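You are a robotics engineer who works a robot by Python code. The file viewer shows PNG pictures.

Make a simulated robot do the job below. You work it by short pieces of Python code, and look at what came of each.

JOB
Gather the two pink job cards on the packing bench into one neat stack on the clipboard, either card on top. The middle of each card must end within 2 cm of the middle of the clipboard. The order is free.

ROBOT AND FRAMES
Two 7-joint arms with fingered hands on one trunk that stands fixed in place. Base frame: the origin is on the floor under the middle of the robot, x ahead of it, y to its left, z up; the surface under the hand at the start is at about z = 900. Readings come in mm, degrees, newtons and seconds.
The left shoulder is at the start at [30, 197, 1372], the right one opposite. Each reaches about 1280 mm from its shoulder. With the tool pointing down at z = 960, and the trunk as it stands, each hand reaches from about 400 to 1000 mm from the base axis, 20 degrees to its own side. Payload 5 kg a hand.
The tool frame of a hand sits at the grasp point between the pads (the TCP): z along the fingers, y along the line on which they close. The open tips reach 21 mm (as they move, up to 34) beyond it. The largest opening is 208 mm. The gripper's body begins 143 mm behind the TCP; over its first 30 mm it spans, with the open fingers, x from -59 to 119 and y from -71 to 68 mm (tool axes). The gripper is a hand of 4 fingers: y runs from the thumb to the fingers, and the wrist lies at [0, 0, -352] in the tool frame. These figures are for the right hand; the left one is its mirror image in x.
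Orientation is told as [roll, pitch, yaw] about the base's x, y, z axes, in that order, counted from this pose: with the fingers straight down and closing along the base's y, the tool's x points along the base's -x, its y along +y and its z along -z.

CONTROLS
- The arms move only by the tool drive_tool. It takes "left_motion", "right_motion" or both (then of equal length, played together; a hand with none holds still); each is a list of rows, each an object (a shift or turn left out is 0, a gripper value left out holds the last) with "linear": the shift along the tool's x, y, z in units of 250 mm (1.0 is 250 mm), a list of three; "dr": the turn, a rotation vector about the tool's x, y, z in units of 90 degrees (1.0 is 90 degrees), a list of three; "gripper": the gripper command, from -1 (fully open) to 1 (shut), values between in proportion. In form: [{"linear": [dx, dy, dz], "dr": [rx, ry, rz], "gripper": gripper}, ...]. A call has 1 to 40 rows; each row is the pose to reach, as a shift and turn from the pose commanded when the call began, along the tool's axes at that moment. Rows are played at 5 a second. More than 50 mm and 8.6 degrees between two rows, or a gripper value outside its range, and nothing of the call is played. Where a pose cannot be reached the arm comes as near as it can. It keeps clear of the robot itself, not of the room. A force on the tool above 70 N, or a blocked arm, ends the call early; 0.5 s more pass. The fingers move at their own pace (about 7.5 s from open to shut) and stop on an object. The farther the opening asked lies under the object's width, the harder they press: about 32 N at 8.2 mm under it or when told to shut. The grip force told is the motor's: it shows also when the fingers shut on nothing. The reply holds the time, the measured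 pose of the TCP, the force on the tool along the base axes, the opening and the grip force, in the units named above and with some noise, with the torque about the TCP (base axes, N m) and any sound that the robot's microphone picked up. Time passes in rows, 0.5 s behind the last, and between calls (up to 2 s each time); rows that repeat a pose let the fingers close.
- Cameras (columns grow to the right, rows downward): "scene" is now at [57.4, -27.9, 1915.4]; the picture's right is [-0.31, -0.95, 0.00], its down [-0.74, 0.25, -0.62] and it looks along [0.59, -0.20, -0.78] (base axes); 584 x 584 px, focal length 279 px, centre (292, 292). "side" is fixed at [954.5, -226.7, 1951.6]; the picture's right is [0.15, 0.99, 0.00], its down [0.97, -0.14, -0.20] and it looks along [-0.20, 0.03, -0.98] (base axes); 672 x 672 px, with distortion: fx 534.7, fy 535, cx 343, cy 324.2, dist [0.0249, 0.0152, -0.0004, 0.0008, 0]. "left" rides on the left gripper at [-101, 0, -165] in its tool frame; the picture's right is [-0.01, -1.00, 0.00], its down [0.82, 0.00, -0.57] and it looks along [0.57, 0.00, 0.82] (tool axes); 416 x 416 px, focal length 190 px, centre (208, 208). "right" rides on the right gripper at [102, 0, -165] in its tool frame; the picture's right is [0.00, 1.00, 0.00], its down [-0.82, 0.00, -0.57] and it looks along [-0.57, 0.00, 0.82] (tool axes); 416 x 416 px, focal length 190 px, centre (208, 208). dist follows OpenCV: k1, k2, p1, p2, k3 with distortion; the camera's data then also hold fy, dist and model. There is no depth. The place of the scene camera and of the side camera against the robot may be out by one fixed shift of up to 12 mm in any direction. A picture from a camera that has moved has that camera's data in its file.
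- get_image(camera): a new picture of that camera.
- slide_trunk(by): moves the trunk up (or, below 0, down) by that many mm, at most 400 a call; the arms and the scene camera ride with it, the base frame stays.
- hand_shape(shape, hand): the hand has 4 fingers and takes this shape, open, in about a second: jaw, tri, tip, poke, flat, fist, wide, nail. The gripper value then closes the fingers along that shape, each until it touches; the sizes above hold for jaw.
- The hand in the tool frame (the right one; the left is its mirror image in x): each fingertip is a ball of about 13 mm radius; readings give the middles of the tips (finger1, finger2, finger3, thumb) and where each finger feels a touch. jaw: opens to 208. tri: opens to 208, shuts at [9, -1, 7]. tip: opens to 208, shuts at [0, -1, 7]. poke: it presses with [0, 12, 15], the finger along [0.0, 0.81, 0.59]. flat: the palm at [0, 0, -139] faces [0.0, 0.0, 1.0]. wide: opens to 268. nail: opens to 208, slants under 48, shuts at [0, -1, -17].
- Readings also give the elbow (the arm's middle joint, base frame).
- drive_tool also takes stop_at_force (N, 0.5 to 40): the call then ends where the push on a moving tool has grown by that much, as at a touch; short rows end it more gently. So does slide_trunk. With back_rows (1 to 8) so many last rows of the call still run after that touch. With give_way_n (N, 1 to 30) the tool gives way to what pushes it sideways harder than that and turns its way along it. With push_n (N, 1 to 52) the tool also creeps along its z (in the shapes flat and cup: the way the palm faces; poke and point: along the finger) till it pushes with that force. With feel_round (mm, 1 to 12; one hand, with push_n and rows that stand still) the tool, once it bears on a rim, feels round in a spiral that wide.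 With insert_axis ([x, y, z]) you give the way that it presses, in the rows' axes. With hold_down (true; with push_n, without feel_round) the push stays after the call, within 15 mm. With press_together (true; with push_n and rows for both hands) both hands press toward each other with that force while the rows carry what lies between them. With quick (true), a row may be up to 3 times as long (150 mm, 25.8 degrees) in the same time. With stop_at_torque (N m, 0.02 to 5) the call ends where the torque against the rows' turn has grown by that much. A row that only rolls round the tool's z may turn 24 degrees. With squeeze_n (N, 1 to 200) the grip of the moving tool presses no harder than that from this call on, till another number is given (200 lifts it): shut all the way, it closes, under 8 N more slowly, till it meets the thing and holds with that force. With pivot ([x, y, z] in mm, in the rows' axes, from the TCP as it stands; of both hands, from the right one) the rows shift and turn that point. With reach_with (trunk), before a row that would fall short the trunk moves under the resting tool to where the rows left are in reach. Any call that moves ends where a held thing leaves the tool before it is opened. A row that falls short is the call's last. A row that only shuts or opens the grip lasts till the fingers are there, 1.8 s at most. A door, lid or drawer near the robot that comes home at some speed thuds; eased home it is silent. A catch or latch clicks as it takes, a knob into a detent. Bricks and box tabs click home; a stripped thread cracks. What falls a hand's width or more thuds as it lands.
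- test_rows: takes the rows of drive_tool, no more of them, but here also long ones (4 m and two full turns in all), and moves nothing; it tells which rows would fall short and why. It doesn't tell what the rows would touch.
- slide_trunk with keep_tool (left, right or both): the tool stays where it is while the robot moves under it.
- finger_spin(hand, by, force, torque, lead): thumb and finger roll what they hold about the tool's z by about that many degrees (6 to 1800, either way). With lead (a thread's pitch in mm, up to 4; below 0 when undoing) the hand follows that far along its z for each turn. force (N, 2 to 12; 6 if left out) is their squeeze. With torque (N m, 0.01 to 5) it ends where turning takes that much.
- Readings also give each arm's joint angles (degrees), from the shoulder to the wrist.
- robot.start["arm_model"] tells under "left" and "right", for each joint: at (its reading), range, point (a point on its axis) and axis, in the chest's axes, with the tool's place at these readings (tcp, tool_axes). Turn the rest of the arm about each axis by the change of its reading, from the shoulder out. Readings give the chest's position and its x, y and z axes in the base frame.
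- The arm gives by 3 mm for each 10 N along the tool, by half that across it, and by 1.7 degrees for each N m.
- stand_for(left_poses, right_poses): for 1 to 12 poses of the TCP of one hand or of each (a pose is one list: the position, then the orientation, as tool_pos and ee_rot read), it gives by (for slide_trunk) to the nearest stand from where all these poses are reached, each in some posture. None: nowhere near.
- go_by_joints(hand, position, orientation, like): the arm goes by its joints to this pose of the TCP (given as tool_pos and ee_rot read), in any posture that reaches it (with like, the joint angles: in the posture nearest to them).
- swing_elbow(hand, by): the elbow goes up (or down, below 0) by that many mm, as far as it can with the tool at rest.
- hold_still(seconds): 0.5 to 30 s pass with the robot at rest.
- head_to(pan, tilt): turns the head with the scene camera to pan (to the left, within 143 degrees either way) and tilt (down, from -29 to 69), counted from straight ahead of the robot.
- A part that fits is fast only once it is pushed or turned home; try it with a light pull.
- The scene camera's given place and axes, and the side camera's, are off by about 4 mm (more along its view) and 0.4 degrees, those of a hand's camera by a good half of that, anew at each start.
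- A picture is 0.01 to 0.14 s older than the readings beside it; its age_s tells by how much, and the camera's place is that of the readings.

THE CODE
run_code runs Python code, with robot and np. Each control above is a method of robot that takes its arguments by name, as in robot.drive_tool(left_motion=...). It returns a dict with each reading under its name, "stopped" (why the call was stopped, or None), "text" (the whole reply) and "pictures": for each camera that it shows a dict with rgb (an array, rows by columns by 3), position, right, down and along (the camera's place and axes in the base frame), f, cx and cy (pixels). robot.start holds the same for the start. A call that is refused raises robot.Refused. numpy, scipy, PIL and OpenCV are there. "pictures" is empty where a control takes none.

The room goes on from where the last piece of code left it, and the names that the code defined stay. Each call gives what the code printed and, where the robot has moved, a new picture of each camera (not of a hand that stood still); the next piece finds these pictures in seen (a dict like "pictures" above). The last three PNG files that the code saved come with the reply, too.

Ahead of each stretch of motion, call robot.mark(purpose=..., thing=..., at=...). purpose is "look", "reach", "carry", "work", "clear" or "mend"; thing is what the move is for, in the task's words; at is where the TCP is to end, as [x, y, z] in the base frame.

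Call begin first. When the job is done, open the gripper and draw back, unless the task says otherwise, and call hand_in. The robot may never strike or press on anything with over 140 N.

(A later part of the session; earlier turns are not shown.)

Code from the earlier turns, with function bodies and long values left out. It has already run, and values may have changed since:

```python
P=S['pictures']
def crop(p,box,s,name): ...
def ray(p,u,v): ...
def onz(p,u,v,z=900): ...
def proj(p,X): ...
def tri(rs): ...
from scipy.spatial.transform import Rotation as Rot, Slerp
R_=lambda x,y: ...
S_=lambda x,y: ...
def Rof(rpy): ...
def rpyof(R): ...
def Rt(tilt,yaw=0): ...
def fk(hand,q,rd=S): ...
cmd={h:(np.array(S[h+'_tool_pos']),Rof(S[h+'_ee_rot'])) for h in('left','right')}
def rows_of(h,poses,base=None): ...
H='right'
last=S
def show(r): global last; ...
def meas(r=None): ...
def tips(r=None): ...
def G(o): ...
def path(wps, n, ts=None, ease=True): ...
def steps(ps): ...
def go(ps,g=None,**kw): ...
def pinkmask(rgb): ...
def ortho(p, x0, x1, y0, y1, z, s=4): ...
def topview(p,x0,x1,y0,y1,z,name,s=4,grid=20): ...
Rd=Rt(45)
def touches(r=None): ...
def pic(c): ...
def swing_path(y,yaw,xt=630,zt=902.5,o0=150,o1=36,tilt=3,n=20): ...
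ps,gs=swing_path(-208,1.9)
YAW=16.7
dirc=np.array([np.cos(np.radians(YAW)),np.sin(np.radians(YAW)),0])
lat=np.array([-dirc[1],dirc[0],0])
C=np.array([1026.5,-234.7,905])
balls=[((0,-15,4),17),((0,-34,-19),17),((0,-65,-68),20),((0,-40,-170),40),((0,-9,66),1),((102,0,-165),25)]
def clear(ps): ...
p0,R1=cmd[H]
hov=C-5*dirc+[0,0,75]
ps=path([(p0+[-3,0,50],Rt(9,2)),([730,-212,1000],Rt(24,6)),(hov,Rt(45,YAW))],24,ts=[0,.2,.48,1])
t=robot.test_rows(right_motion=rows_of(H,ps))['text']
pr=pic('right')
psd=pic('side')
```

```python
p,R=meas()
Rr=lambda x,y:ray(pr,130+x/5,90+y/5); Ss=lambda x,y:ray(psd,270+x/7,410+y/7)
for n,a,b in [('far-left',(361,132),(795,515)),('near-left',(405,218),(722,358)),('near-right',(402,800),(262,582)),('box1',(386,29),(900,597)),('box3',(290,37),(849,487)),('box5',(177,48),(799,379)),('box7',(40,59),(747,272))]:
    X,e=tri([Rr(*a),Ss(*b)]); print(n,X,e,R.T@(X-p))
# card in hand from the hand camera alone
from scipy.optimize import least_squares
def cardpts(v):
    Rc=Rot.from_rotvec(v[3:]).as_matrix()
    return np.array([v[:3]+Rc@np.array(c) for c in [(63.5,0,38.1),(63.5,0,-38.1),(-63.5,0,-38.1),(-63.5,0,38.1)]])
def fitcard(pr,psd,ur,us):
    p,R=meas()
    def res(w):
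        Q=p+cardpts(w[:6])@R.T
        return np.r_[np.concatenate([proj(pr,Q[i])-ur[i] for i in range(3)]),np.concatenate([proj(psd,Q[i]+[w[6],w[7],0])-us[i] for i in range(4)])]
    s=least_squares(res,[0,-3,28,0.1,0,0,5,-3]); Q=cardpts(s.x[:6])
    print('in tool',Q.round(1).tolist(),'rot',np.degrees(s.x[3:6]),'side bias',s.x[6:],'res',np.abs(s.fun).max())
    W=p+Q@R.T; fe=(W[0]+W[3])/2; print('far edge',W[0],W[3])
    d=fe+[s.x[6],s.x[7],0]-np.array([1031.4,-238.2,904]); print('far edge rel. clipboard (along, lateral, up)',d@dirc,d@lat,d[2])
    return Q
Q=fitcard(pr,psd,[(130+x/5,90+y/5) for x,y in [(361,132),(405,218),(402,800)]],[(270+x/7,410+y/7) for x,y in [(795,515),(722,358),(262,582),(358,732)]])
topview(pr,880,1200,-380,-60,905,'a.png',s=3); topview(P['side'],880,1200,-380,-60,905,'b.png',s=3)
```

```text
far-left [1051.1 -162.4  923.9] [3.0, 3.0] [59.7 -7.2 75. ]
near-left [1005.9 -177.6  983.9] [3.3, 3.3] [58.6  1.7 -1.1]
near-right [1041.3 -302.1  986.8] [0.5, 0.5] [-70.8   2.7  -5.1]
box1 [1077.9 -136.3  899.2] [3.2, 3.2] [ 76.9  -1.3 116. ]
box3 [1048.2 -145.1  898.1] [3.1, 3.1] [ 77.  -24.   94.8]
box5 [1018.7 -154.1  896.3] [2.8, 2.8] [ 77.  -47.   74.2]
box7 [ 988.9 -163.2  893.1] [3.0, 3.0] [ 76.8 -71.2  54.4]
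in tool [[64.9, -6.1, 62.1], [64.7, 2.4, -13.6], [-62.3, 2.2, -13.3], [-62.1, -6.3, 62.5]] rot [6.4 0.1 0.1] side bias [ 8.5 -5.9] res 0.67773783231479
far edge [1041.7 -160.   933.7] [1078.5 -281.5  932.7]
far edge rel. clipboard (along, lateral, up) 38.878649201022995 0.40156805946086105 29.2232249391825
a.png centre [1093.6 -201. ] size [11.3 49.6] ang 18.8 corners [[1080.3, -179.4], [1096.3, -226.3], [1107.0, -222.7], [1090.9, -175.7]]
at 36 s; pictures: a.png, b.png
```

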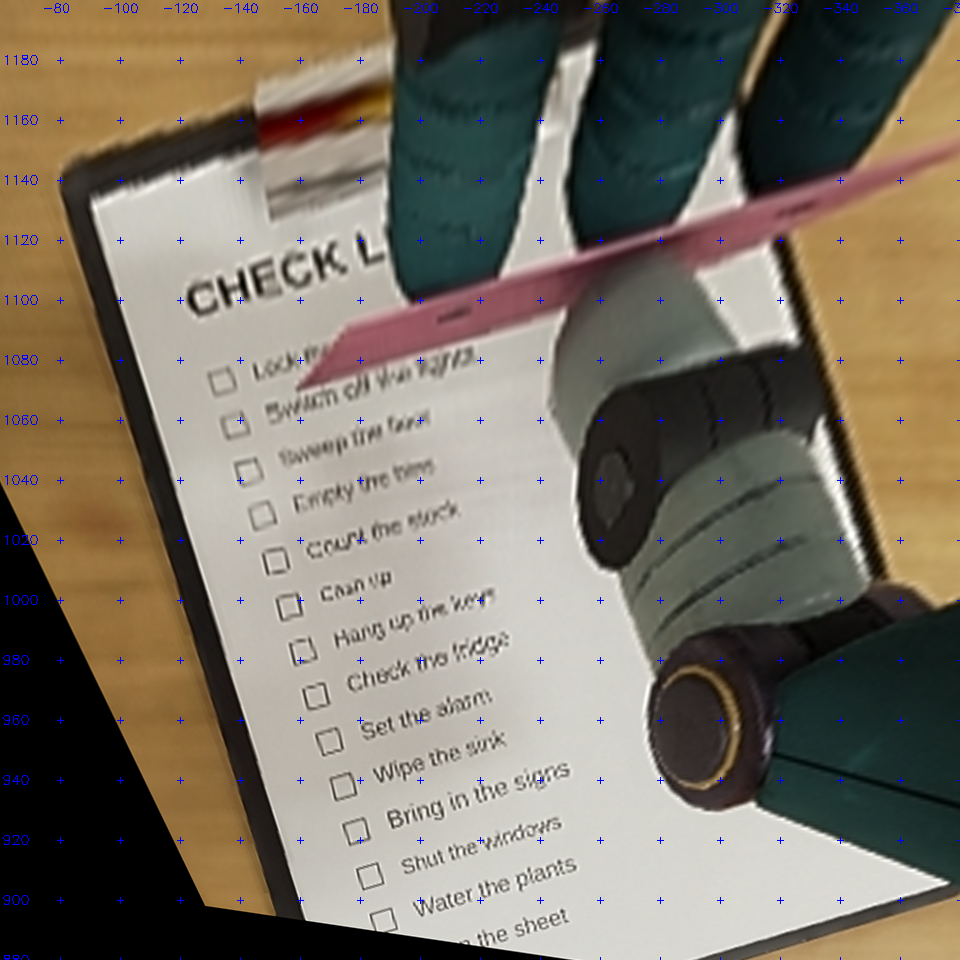

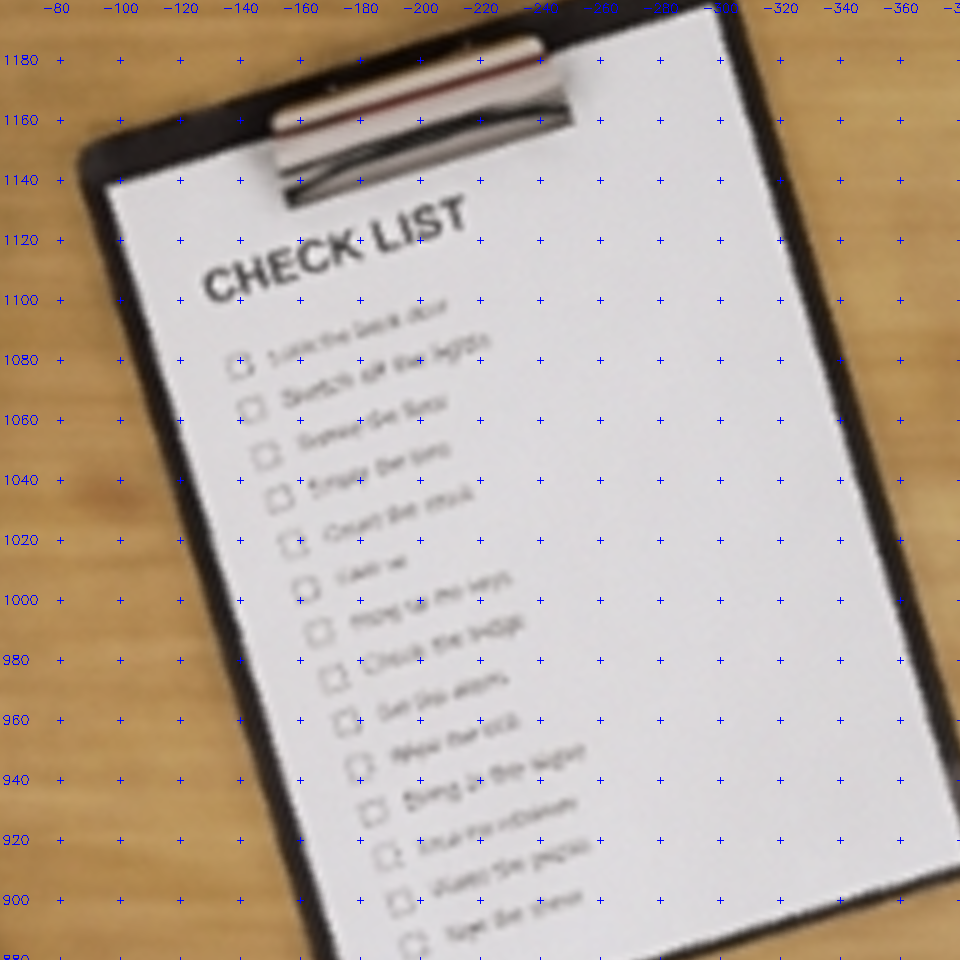

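```python
p0,R1=cmd[H]
ps=path([(p0-2*dirc+[0,0,-26],R1)],7)
robot.mark(purpose='carry',thing='right pink job card',at=list(map(float,ps[-1][0])))
r=go(ps); touches(); print(cmd[H][0])
pr=pic('right'); crop(pr,(130,90,290,280),5,'c.png')
psd=pic('side'); crop(psd,(270,410,420,550),7,'a.png')
topview(pr,960,1120,-280,-120,905,'b.png',s=5)
```

```text
stopped: None
time_s: 38.0
right_tool_pos: [1020.9, -236.6, 952.5]
right_ee_rot: [45.2, 0.2, -73.1]
right_ft_force: [0.3, -0.8, 0.1]
right_ft_torque: [0.0, -0.01, 0.04]
right_opening: 0.0
right_grasp_force: 3.1
right_shape: jaw
right_fingertips: [[36.4, 10.7, 7.8], [-0.2, 11.2, 9.1], [-37.1, 9.7, 6.4], [0.3, -14.2, 4.4]]
right_joint angles: [18.5, 62.2, 10.2, 77.5, -3.7, -1.7, -38.2]
right_elbow: [448.8, -387.3, 1500.3]
right joints allow a turn about the tool's z of: [350.0, -280.0]
chest position: [5.8, 0.2, 1370.4]
tips [[1022.8, -198.0, 954.7], [1034.7, -232.6, 954.0], [1042.6, -268.8, 954.7], [1014.2, -238.3, 939.3]]
[1019.8 -236.7  954. ]
b.png centre [1087.6 -216.5] size [126.8  64.6] ang 90.0 corners [[1055.3, -279.9], [1119.9, -279.9], [1119.9, -153.1], [1055.3, -153.1]]
at 38 s; pictures: scene, right, side, c.png, a.png, b.png
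```

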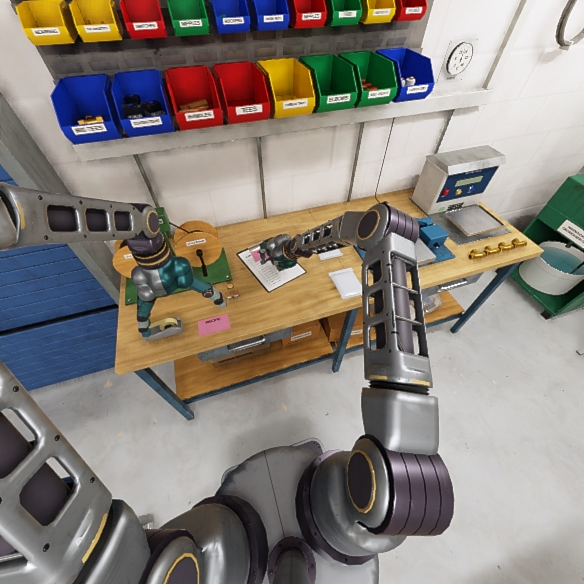

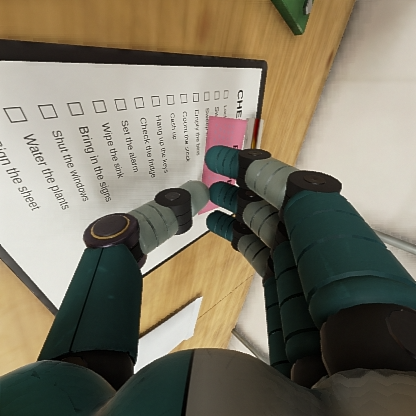

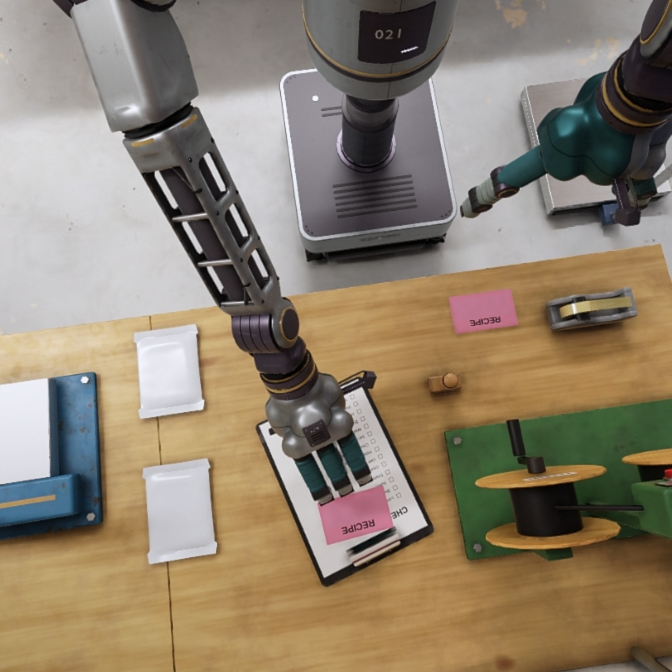

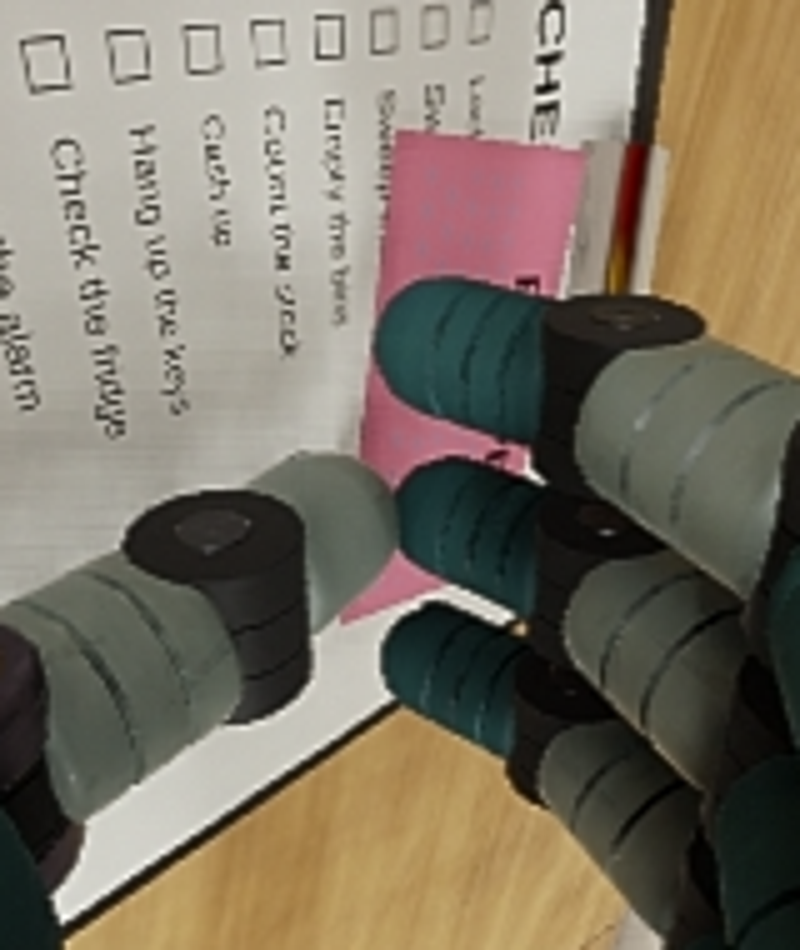

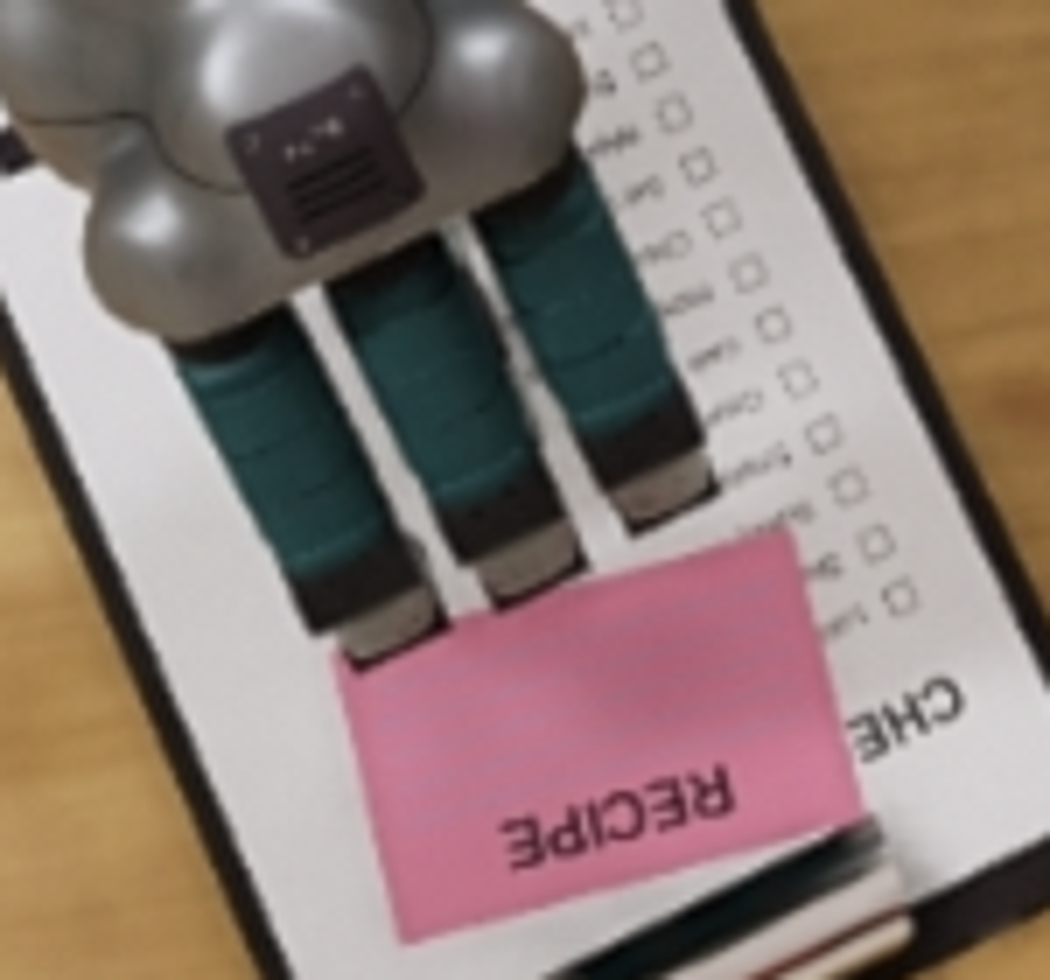

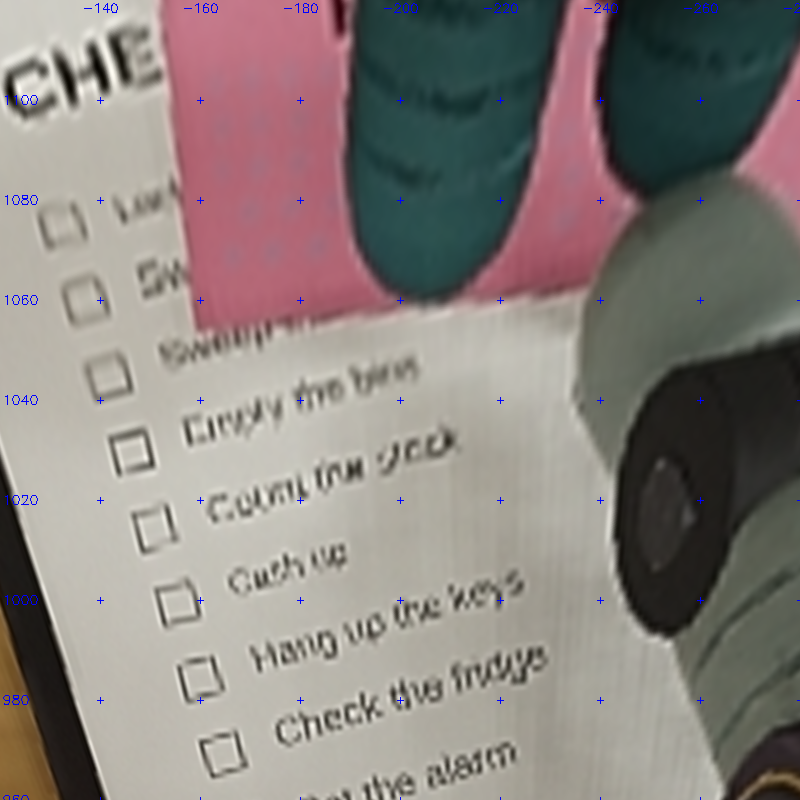

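```python
print(last['text'])
g=robot.get_image(camera='side'); print(g['text'], list(g.keys()))
CS=np.array([1031.4,-238.2,904])
def cardrel(name='a.png',z=907):
    rc=topview(pic('side'),900,1200,-380,-80,z,name,s=3)
    d=np.r_[rc[0],0]-CS; print('rel. clipboard middle: along %.1f lateral %.1f'%(d@dirc,d@lat)); return rc
cardrel()
crop(pic('scene'),(225,225,325,305),9,'b.png')
```

```text
time_s: 38.0
left_tool_pos: [636.2, 143.5, 1175.0]
left_ee_rot: [0.1, 0.2, -0.1]
left_ft_force: [0.2, 0.1, 0.2]
left_ft_torque: [-0.01, 0.02, -0.01]
left_opening: 207.7
left_grasp_force: 0.0
left_shape: jaw
left_fingertips: [[-36.6, 116.8, 8.1], [-0.1, 116.8, 8.4], [37.4, 116.4, 8.2], [-0.1, -120.2, 6.3]]
left_joint angles: [-16.8, 27.7, -8.9, 106.0, -20.3, 51.4, 112.3]
left_elbow: [280.9, 270.9, 1776.5]
right_tool_pos: [1020.9, -236.6, 952.5]
right_ee_rot: [45.2, 0.2, -73.1]
right_ft_force: [0.3, -0.8, 0.1]
right_ft_torque: [0.0, -0.01, 0.04]
right_opening: 0.0
right_grasp_force: 3.1
right_shape: jaw
right_fingertips: [[36.4, 10.7, 7.8], [-0.2, 11.2, 9.1], [-37.1, 9.7, 6.4], [0.3, -14.2, 4.4]]
right_joint angles: [18.5, 62.2, 10.2, 77.5, -3.7, -1.7, -38.2]
right_elbow: [448.8, -387.3, 1500.3]
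right joints allow a turn about the tool's z of: [350.0, -280.0]
trunk travel left (down, up): [-225.0, 265.0]
chest position: [5.8, 0.2, 1370.4]
chest axes: [[1.0, 0.0, -0.0047], [0.0, 1.0, 0.0006], [0.0047, -0.0006, 1.0]]
head pan, tilt: [-18.4, 51.2]
taken ['stopped', 'text', 'taken', 'pictures']
a.png centre [1100.3 -225.2] size [ 77.1 127.9] ang 6.0 corners [[1055.3, -165.6], [1068.7, -292.8], [1145.3, -284.7], [1131.9, -157.5]]
rel. clipboard middle: along 69.7 lateral -7.3
at 38 s; pictures: a.png, b.png
```

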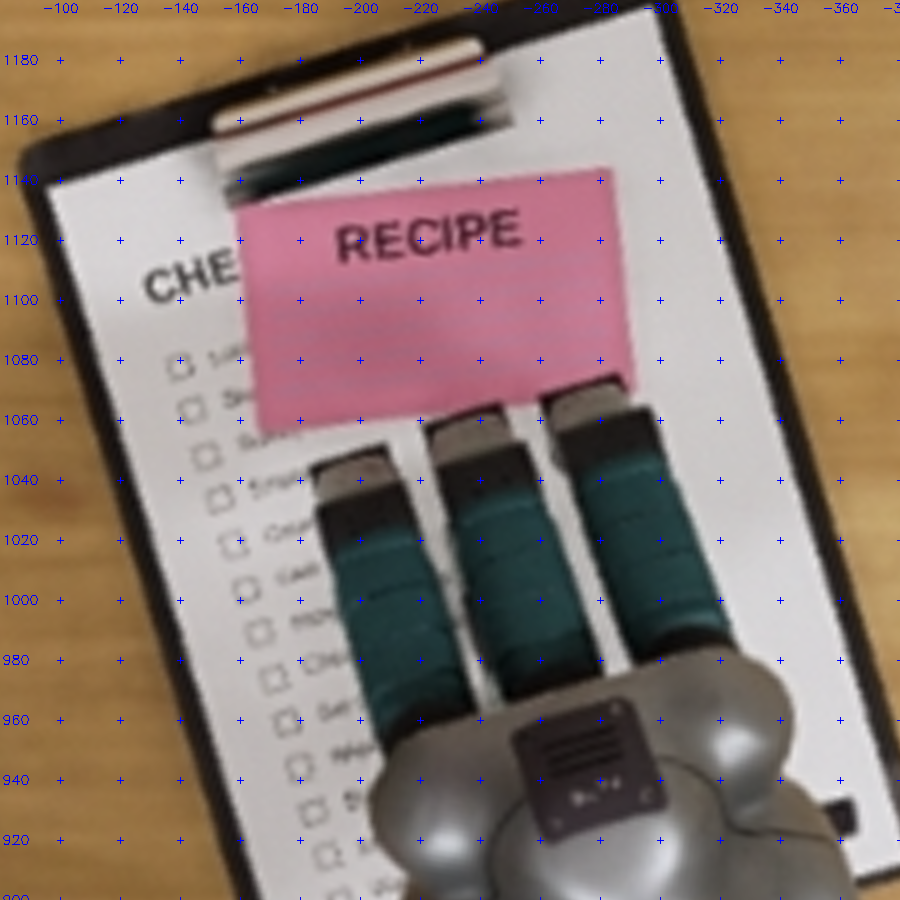

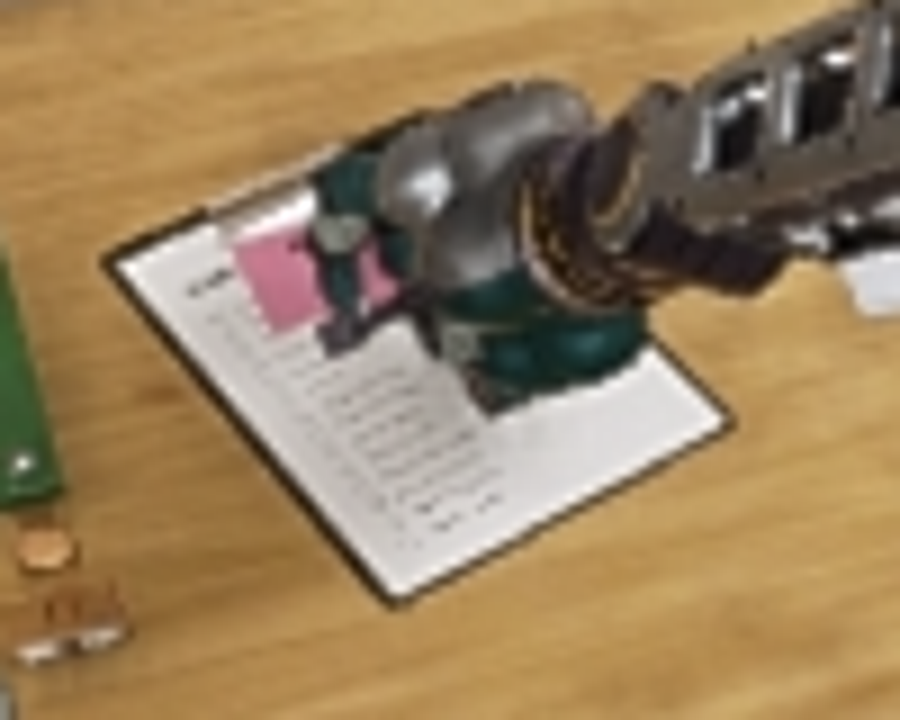

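```python
th=np.array([0,-14.5,4.4])
def TP(pos,R): return (np.array(pos,float)-R@th,R)
Rm=Rt(42,7)
ps=path([TP([1085,-224,940],Rt(43,10)),TP([1117,-217.8,930],Rm),TP([1118,-217.6,921.5],Rm)],12,ts=[0,.45,.78,1])
print(steps(ps)); t=robot.test_rows(right_motion=rows_of(H,ps))['text']; print(t); assert t.startswith('every')
robot.mark(purpose='mend',thing='pink job card on the clipboard',at=list(map(float,ps[-1][0])))
r=go(ps,1); touches(); print(cmd[H][0])
pr=pic('right'); crop(pr,(110,90,290,280),5,'c.png')
cardrel()
```

```text
(np.float64(15.745040406574955), np.float64(1.5054634538591598))
every row is in reach
right fingertips at the last pose, as now bent (base frame): [[1132.0, -178.0, 938.0], [1139.0, -214.0, 939.0], [1141.0, -251.0, 939.0], [1119.0, -217.0, 922.0]]
stopped: None
time_s: 40.8
right_tool_pos: [1124.6, -214.6, 934.6]
right_ee_rot: [48.1, 0.0, -83.0]
right_ft_force: [-0.6, -0.5, 0.0]
right_ft_torque: [-0.03, 0.0, 0.01]
right_opening: 0.0
right_grasp_force: 3.1
right_shape: jaw
right_fingertips: [[37.1, 10.4, 6.8], [-0.2, 11.2, 9.1], [-36.7, 10.8, 7.7], [-0.2, -12.6, 4.6]]
right_joint angles: [5.8, 74.6, -4.6, 55.8, 6.2, 0.6, -27.2]
right_elbow: [497.8, -274.6, 1435.5]
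right joints allow a turn about the tool's z of: [260.0, -220.0]
chest position: [6.2, 0.8, 1370.4]
tips [[1132.0, -176.3, 937.8], [1138.8, -213.1, 936.9], [1141.9, -249.4, 937.5], [1119.7, -215.4, 922.1]]
[1124.4 -216.8  935.2]
a.png centre [1107.6 -224. ] size [ 59.1 127.4] ang 6.1 corners [[1071.4, -163.8], [1085.0, -290.5], [1143.8, -284.2], [1130.3, -157.6]]
rel. clipboard middle: along 77.1 lateral -8.3
at 41 s; pictures: scene, right, side, c.png, a.png
```

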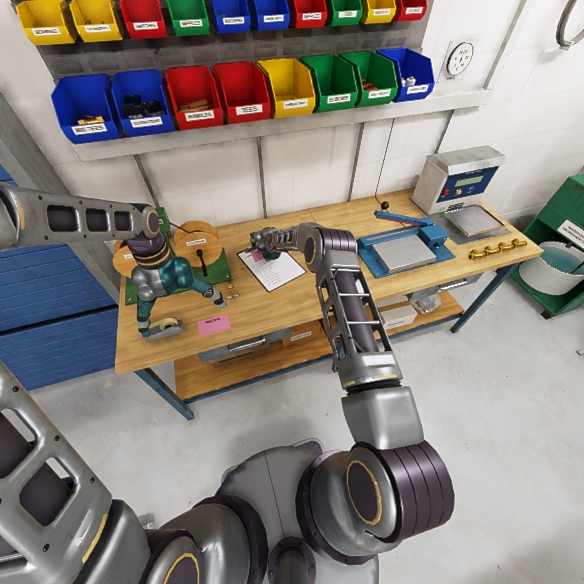

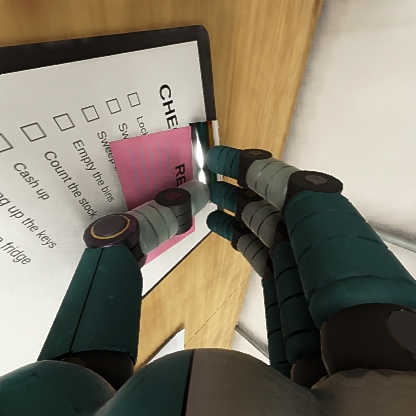

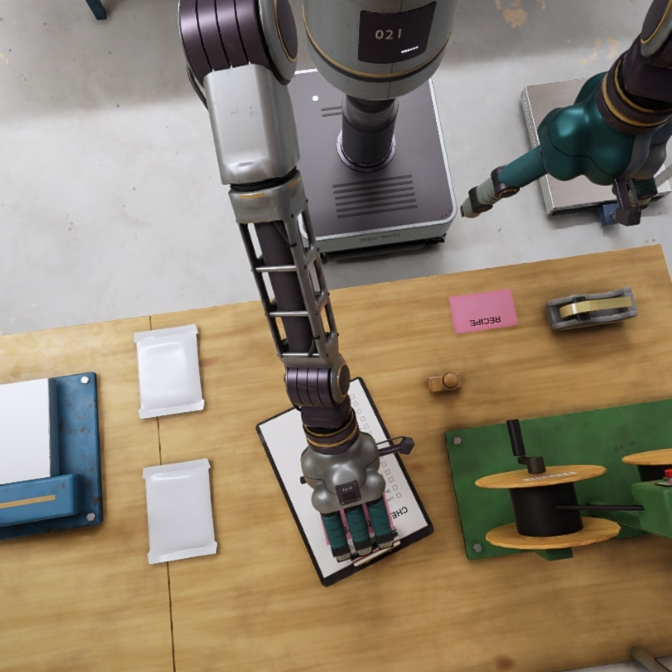

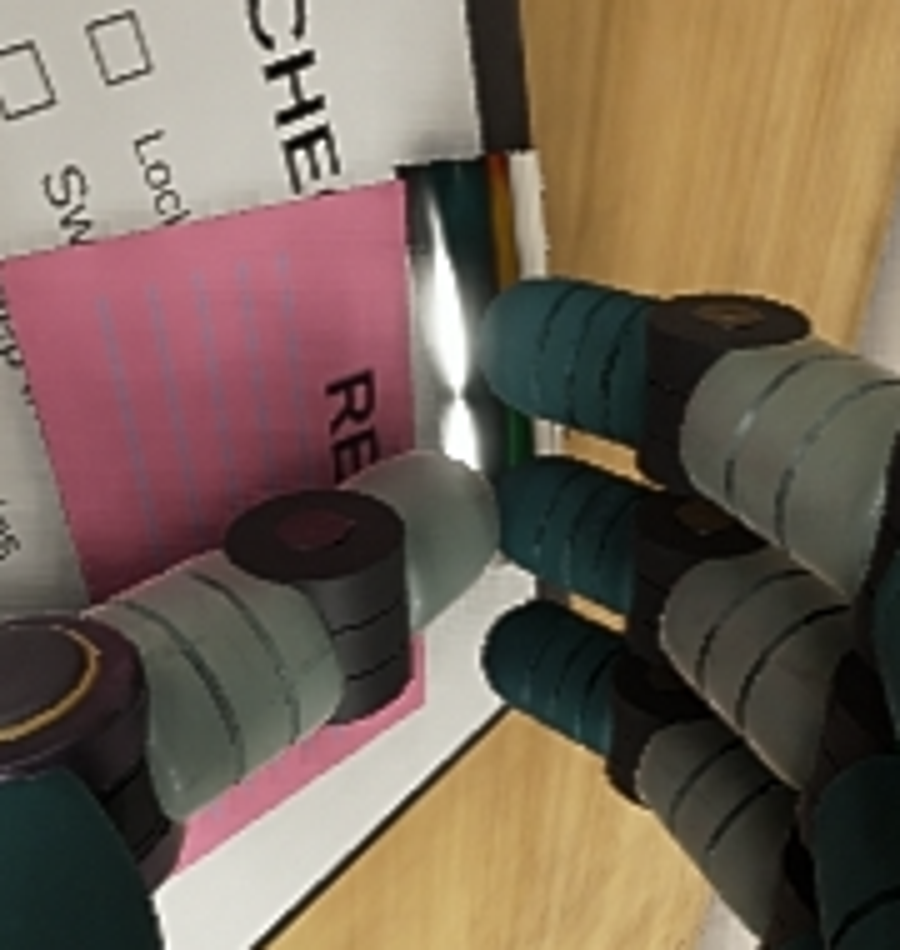

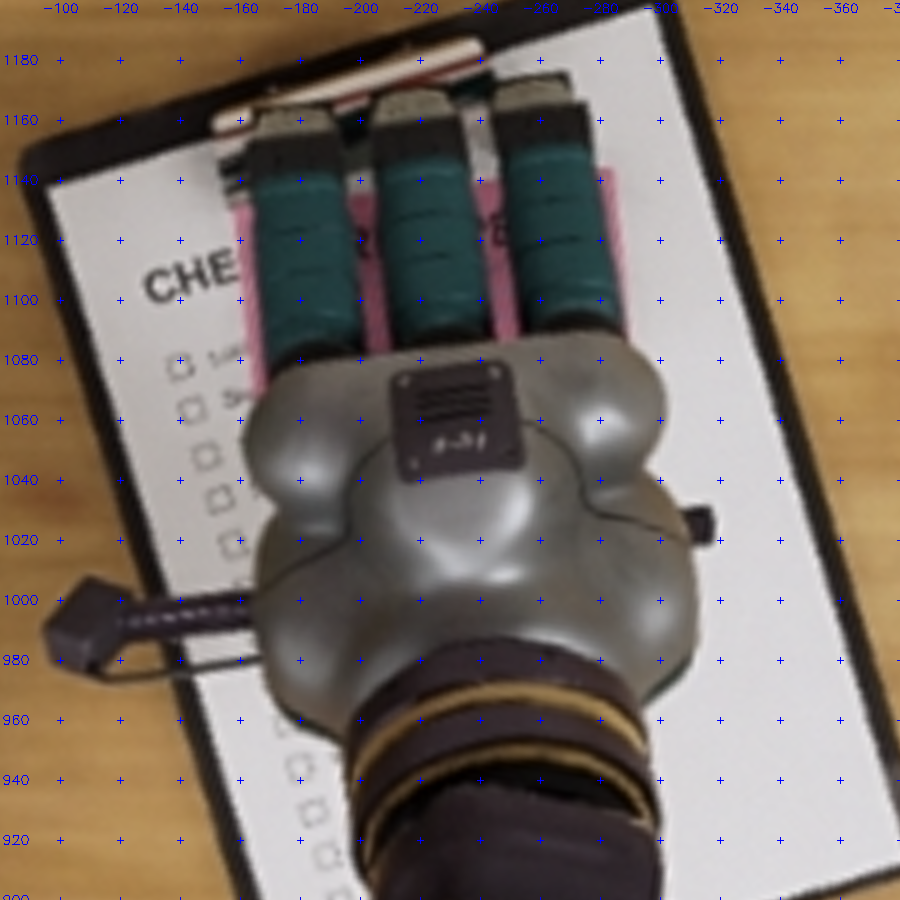

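```python
robot.mark(purpose='mend',thing='pink job card on the clipboard',at=list(map(float,cmd[H][0]-[0,0,4])))
p0=cmd[H][0].copy()
r=go([(p0-[0,0,2],Rm),(p0-[0,0,3.5],Rm)],1); touches()
```

```text
stopped: None
time_s: 41.7
right_tool_pos: [1124.0, -214.5, 932.2]
right_ee_rot: [48.1, 0.0, -83.0]
right_ft_force: [-0.2, -0.2, 0.9]
right_ft_torque: [-0.03, 0.01, -0.01]
right_opening: 0.0
right_grasp_force: 3.3
right_shape: jaw
right_fingertips: [[37.0, 7.9, 7.2], [-0.2, 11.2, 9.1], [-37.0, 8.0, 7.2], [-0.2, -11.7, 4.5]]
right_joint angles: [6.0, 74.7, -4.4, 56.0, 6.1, 0.4, -27.3]
right_elbow: [500.3, -274.1, 1432.1]
right joints allow a turn about the tool's z of: [260.0, -220.0]
chest position: [5.9, 0.8, 1370.4]
tips [[1130.0, -176.5, 933.3], [1138.2, -213.0, 934.5], [1139.1, -249.9, 933.3], [1119.6, -215.2, 920.5]]
at 42 s; pictures: scene, right, side
```

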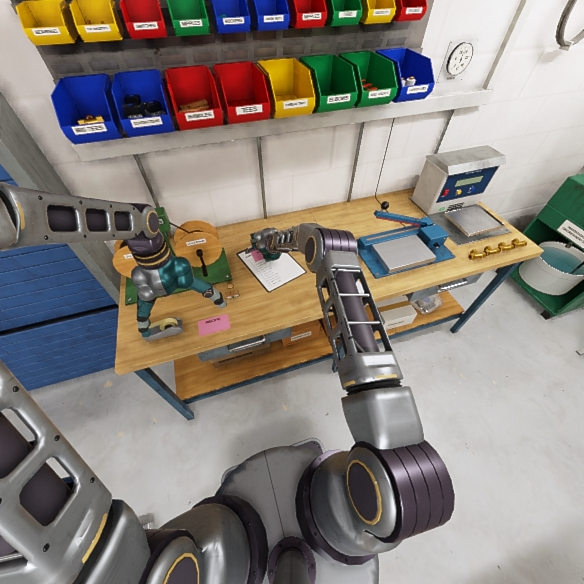

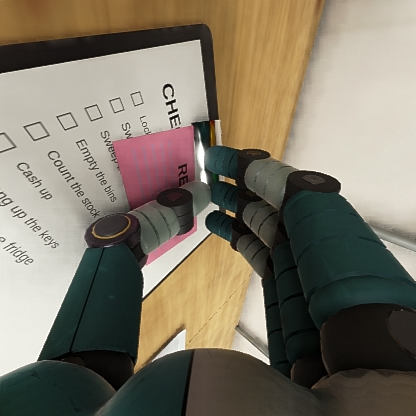

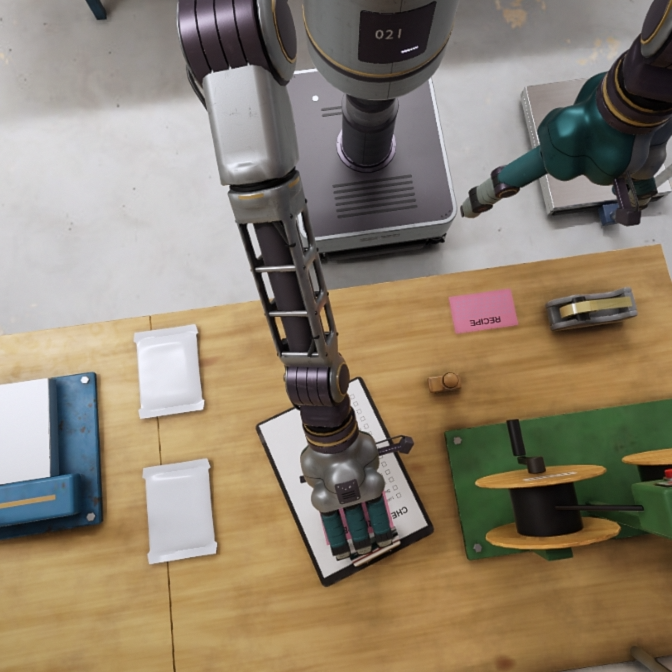

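```python
p0=cmd[H][0].copy()
r=go([(p0-[0,0,1.5],Rm),(p0-[0,0,2.5],Rm)],1); touches()
pr=pic('right'); crop(pr,(70,90,270,280),5,'c.png')
```

```text
stopped: None
time_s: 42.7
right_tool_pos: [1123.6, -216.1, 932.0]
right_ee_rot: [48.1, 0.0, -83.0]
right_ft_force: [-0.5, 0.0, 4.2]
right_ft_torque: [-0.01, 0.02, -0.01]
right_opening: 0.0
right_grasp_force: 2.8
right_shape: jaw
right_fingertips: [[36.9, 7.1, 8.0], [-0.1, 12.5, 8.9], [-36.4, 6.6, 6.9], [-0.1, -9.8, 4.7]]
right_joint angles: [6.1, 75.0, -4.3, 55.6, 6.0, 0.5, -27.4]
right_elbow: [499.0, -279.7, 1428.6]
right joints allow a turn about the tool's z of: [260.0, -220.0]
chest position: [5.6, 0.9, 1370.4]
tips [[1129.7, -178.2, 931.9], [1138.5, -214.4, 935.4], [1137.5, -251.1, 932.3], [1120.6, -216.6, 921.6]]
at 43 s; pictures: scene, side, c.png
```

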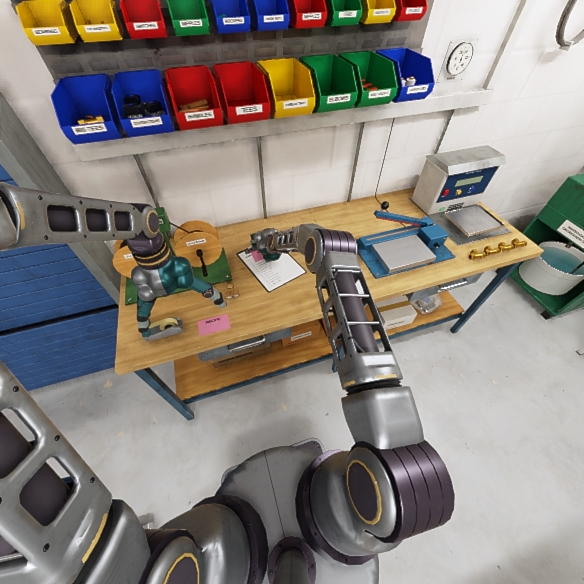

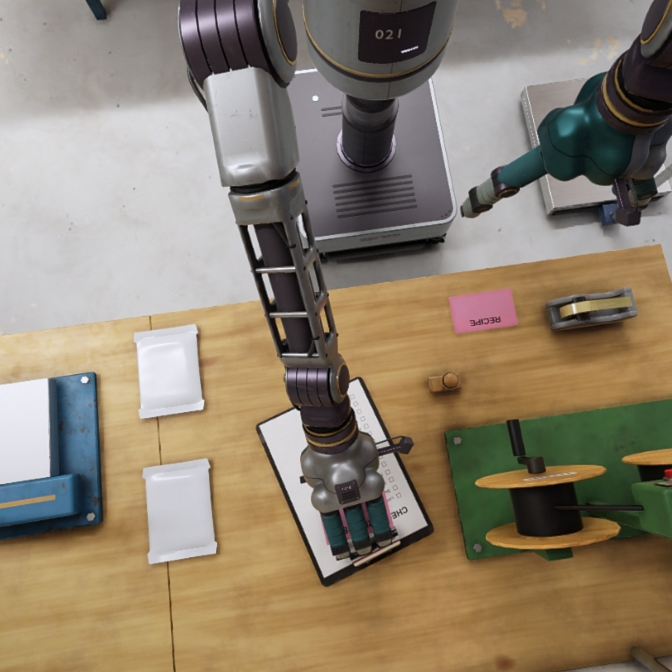

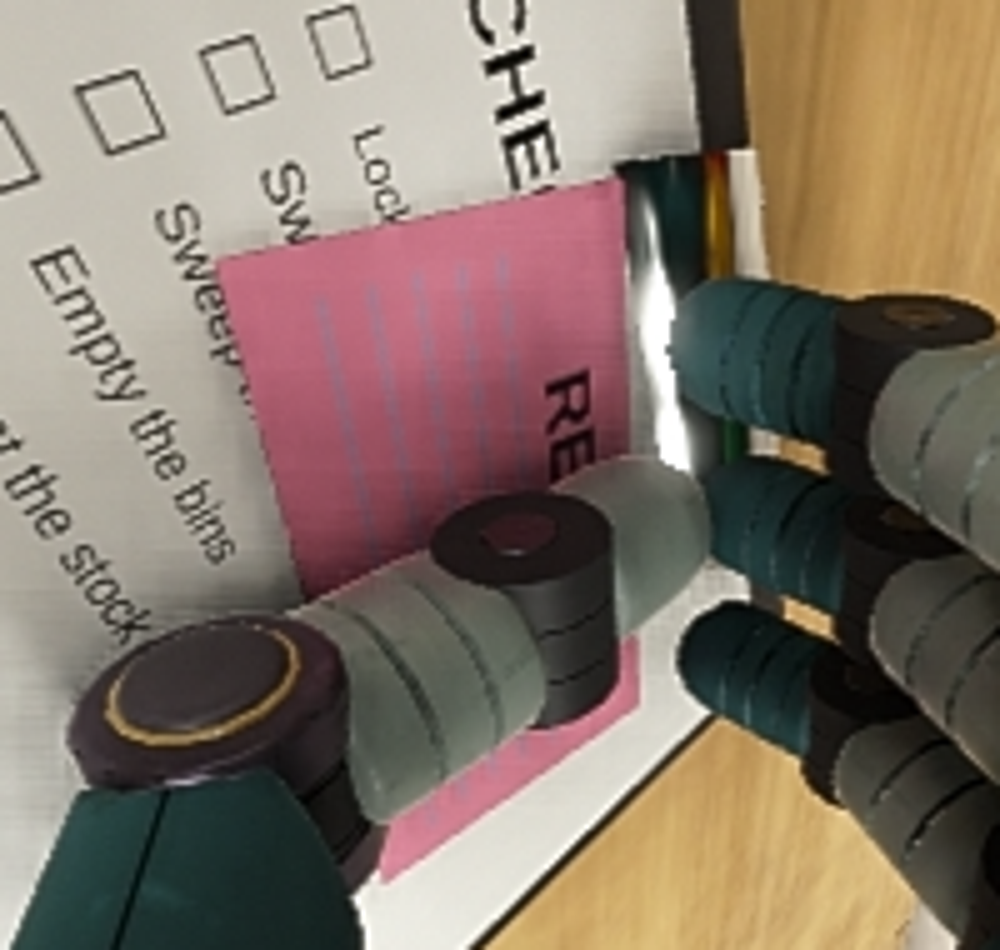

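```python
t0=cmd[H][0]+cmd[H][1]@th
dv=(-69.7*dirc+7.3*lat); dv/=np.linalg.norm(dv)
ps=path([TP(t0+40*dv,Rt(42,12))],6)
robot.mark(purpose='mend',thing='pink job card on the clipboard',at=list(map(float,ps[-1][0])))
r=go(ps,1); touches()
pr=pic('right'); crop(pr,(70,90,270,280),5,'c.png')
cardrel()
```

```text
stopped: None
time_s: 45.1
right_tool_pos: [1083.8, -221.7, 931.4]
right_ee_rot: [48.5, -0.1, -78.1]
right_ft_force: [1.9, 0.0, 3.6]
right_ft_torque: [-0.04, 0.02, -0.02]
right_opening: 1.3
right_grasp_force: 6.6
right_shape: jaw
right_fingertips: [[37.3, 8.2, 7.2], [-0.2, 14.5, 9.4], [-37.1, 8.4, 7.5], [0.2, -11.6, 0.8]]
right_touch: [-, -, -, [-0.3, -16.7, 10.9]]
right_joint angles: [13.2, 70.2, 5.6, 65.4, -0.8, -2.9, -33.6]
right_elbow: [482.0, -334.2, 1452.3]
right joints allow a turn about the tool's z of: [350.0, -290.0]
chest position: [5.7, 0.6, 1370.4]
tips [[1086.7, -183.0, 932.7], [1100.1, -218.5, 936.0], [1102.4, -255.7, 932.8], [1076.8, -223.0, 922.2]]
touch rel (base axes) [  4.2   0.4 -10.5] at [1081.  -222.6  911.7]
a.png centre [1076.2 -229.4] size [ 75.8 127.6] ang 6.1 corners [[1031.7, -170.0], [1045.2, -296.9], [1120.7, -288.9], [1107.2, -162.0]]
rel. clipboard middle: along 45.4 lateral -4.5
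at 45 s; pictures: scene, right, side, c.png, a.png
```

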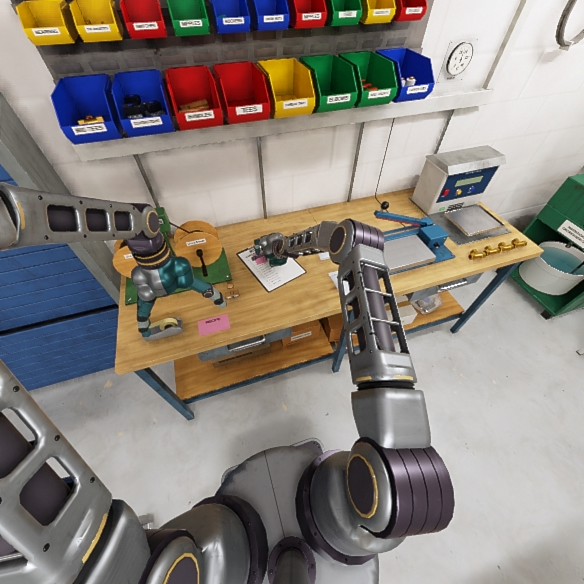

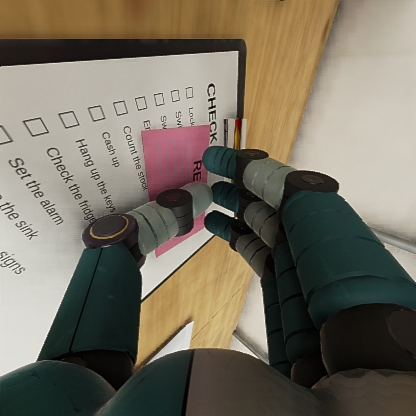

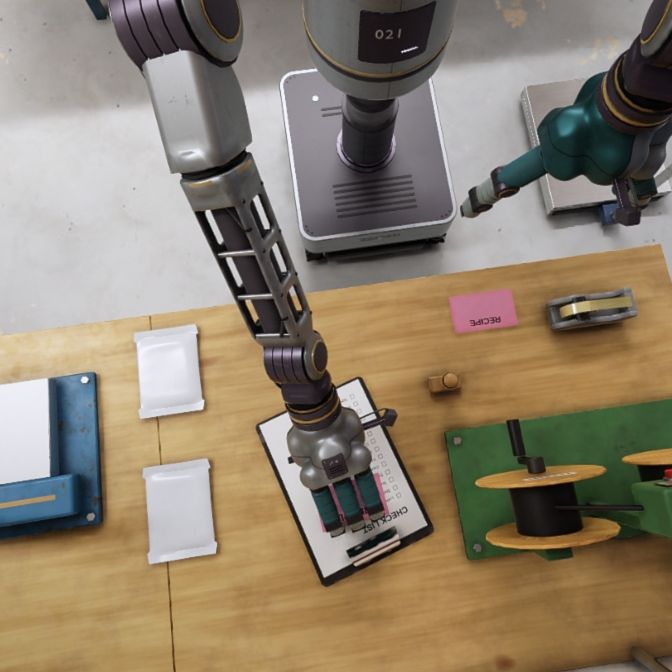

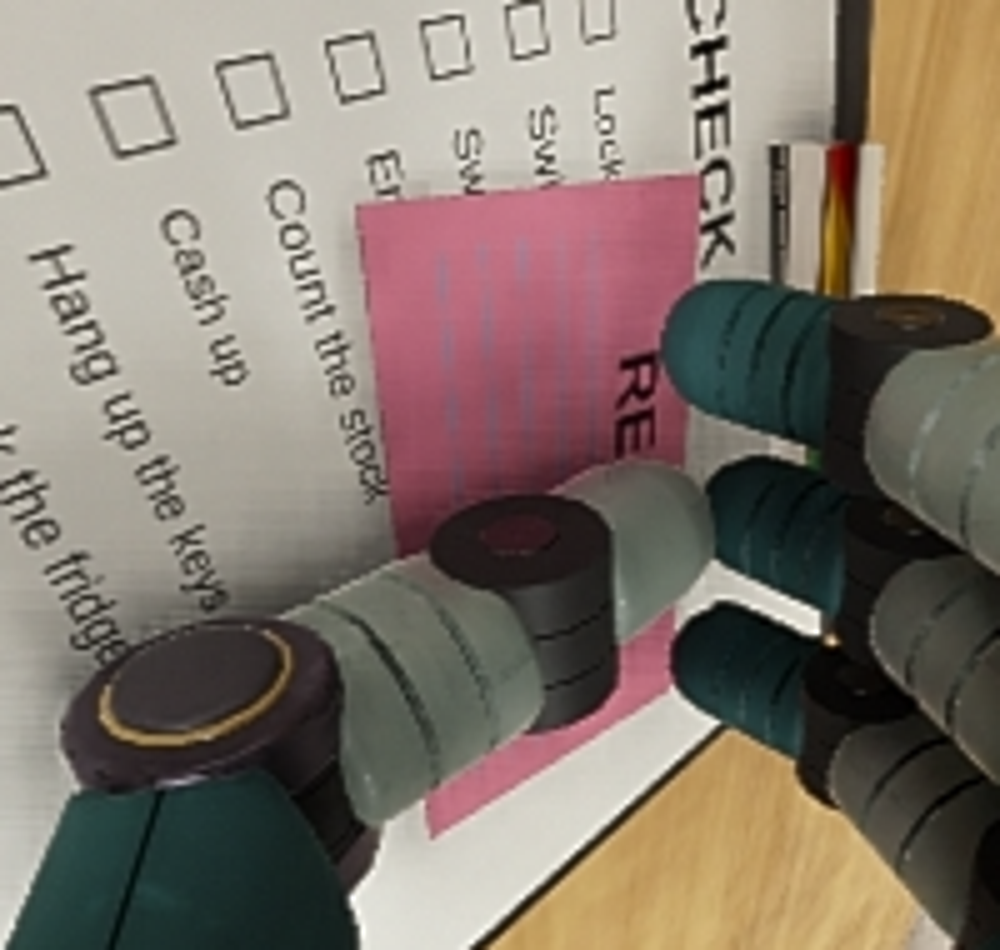

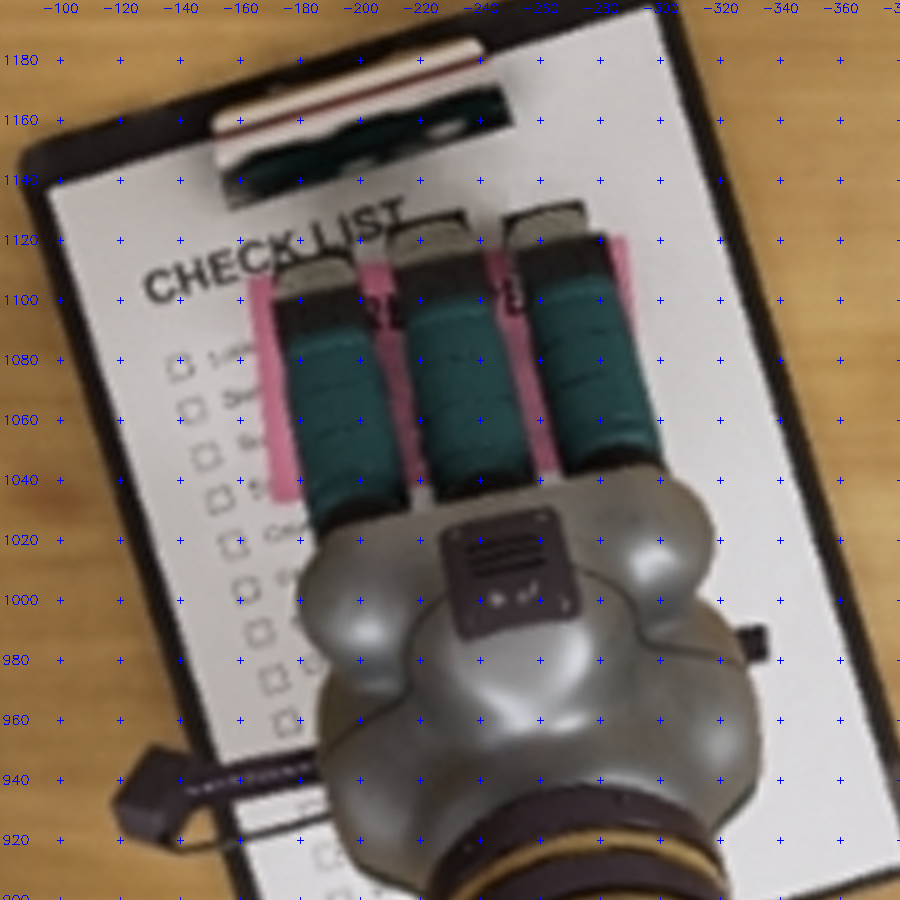

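```python
t0=cmd[H][0]+cmd[H][1]@th
ps=path([TP(t0+64*dv,Rt(42,12))],7)
robot.mark(purpose='mend',thing='pink job card on the clipboard',at=list(map(float,ps[-1][0])))
r=go(ps,1); touches()
pr=pic('right'); crop(pr,(70,90,270,280),5,'c.png')
cardrel()
```

```text
stopped: None
time_s: 47.0
right_tool_pos: [1023.6, -235.8, 930.1]
right_ee_rot: [48.3, 0.0, -78.0]
right_ft_force: [-0.4, 0.1, -0.3]
right_ft_torque: [0.0, 0.01, 0.04]
right_opening: 1.1
right_grasp_force: 9.9
right_shape: jaw
right_fingertips: [[37.5, 9.3, 7.6], [-0.2, 12.6, 8.6], [-37.1, 8.9, 8.1], [-0.2, -12.6, 3.0]]
right_joint angles: [16.9, 64.3, 7.7, 79.4, -3.0, -10.6, -34.2]
right_elbow: [462.9, -371.5, 1488.3]
right joints allow a turn about the tool's z of: [340.0, -280.0]
chest position: [5.7, 0.4, 1370.4]
tips [[1027.4, -196.7, 932.0], [1038.1, -232.9, 933.8], [1043.0, -269.6, 931.4], [1017.6, -237.3, 918.7]]
a.png centre [1073.5 -230.3] size [ 77.3 128.3] ang 7.5 corners [[1026.8, -171.8], [1043.7, -299.0], [1120.3, -288.8], [1103.4, -161.7]]
rel. clipboard middle: along 42.6 lateral -4.6
at 47 s; pictures: scene, right, side, c.png, a.png
```

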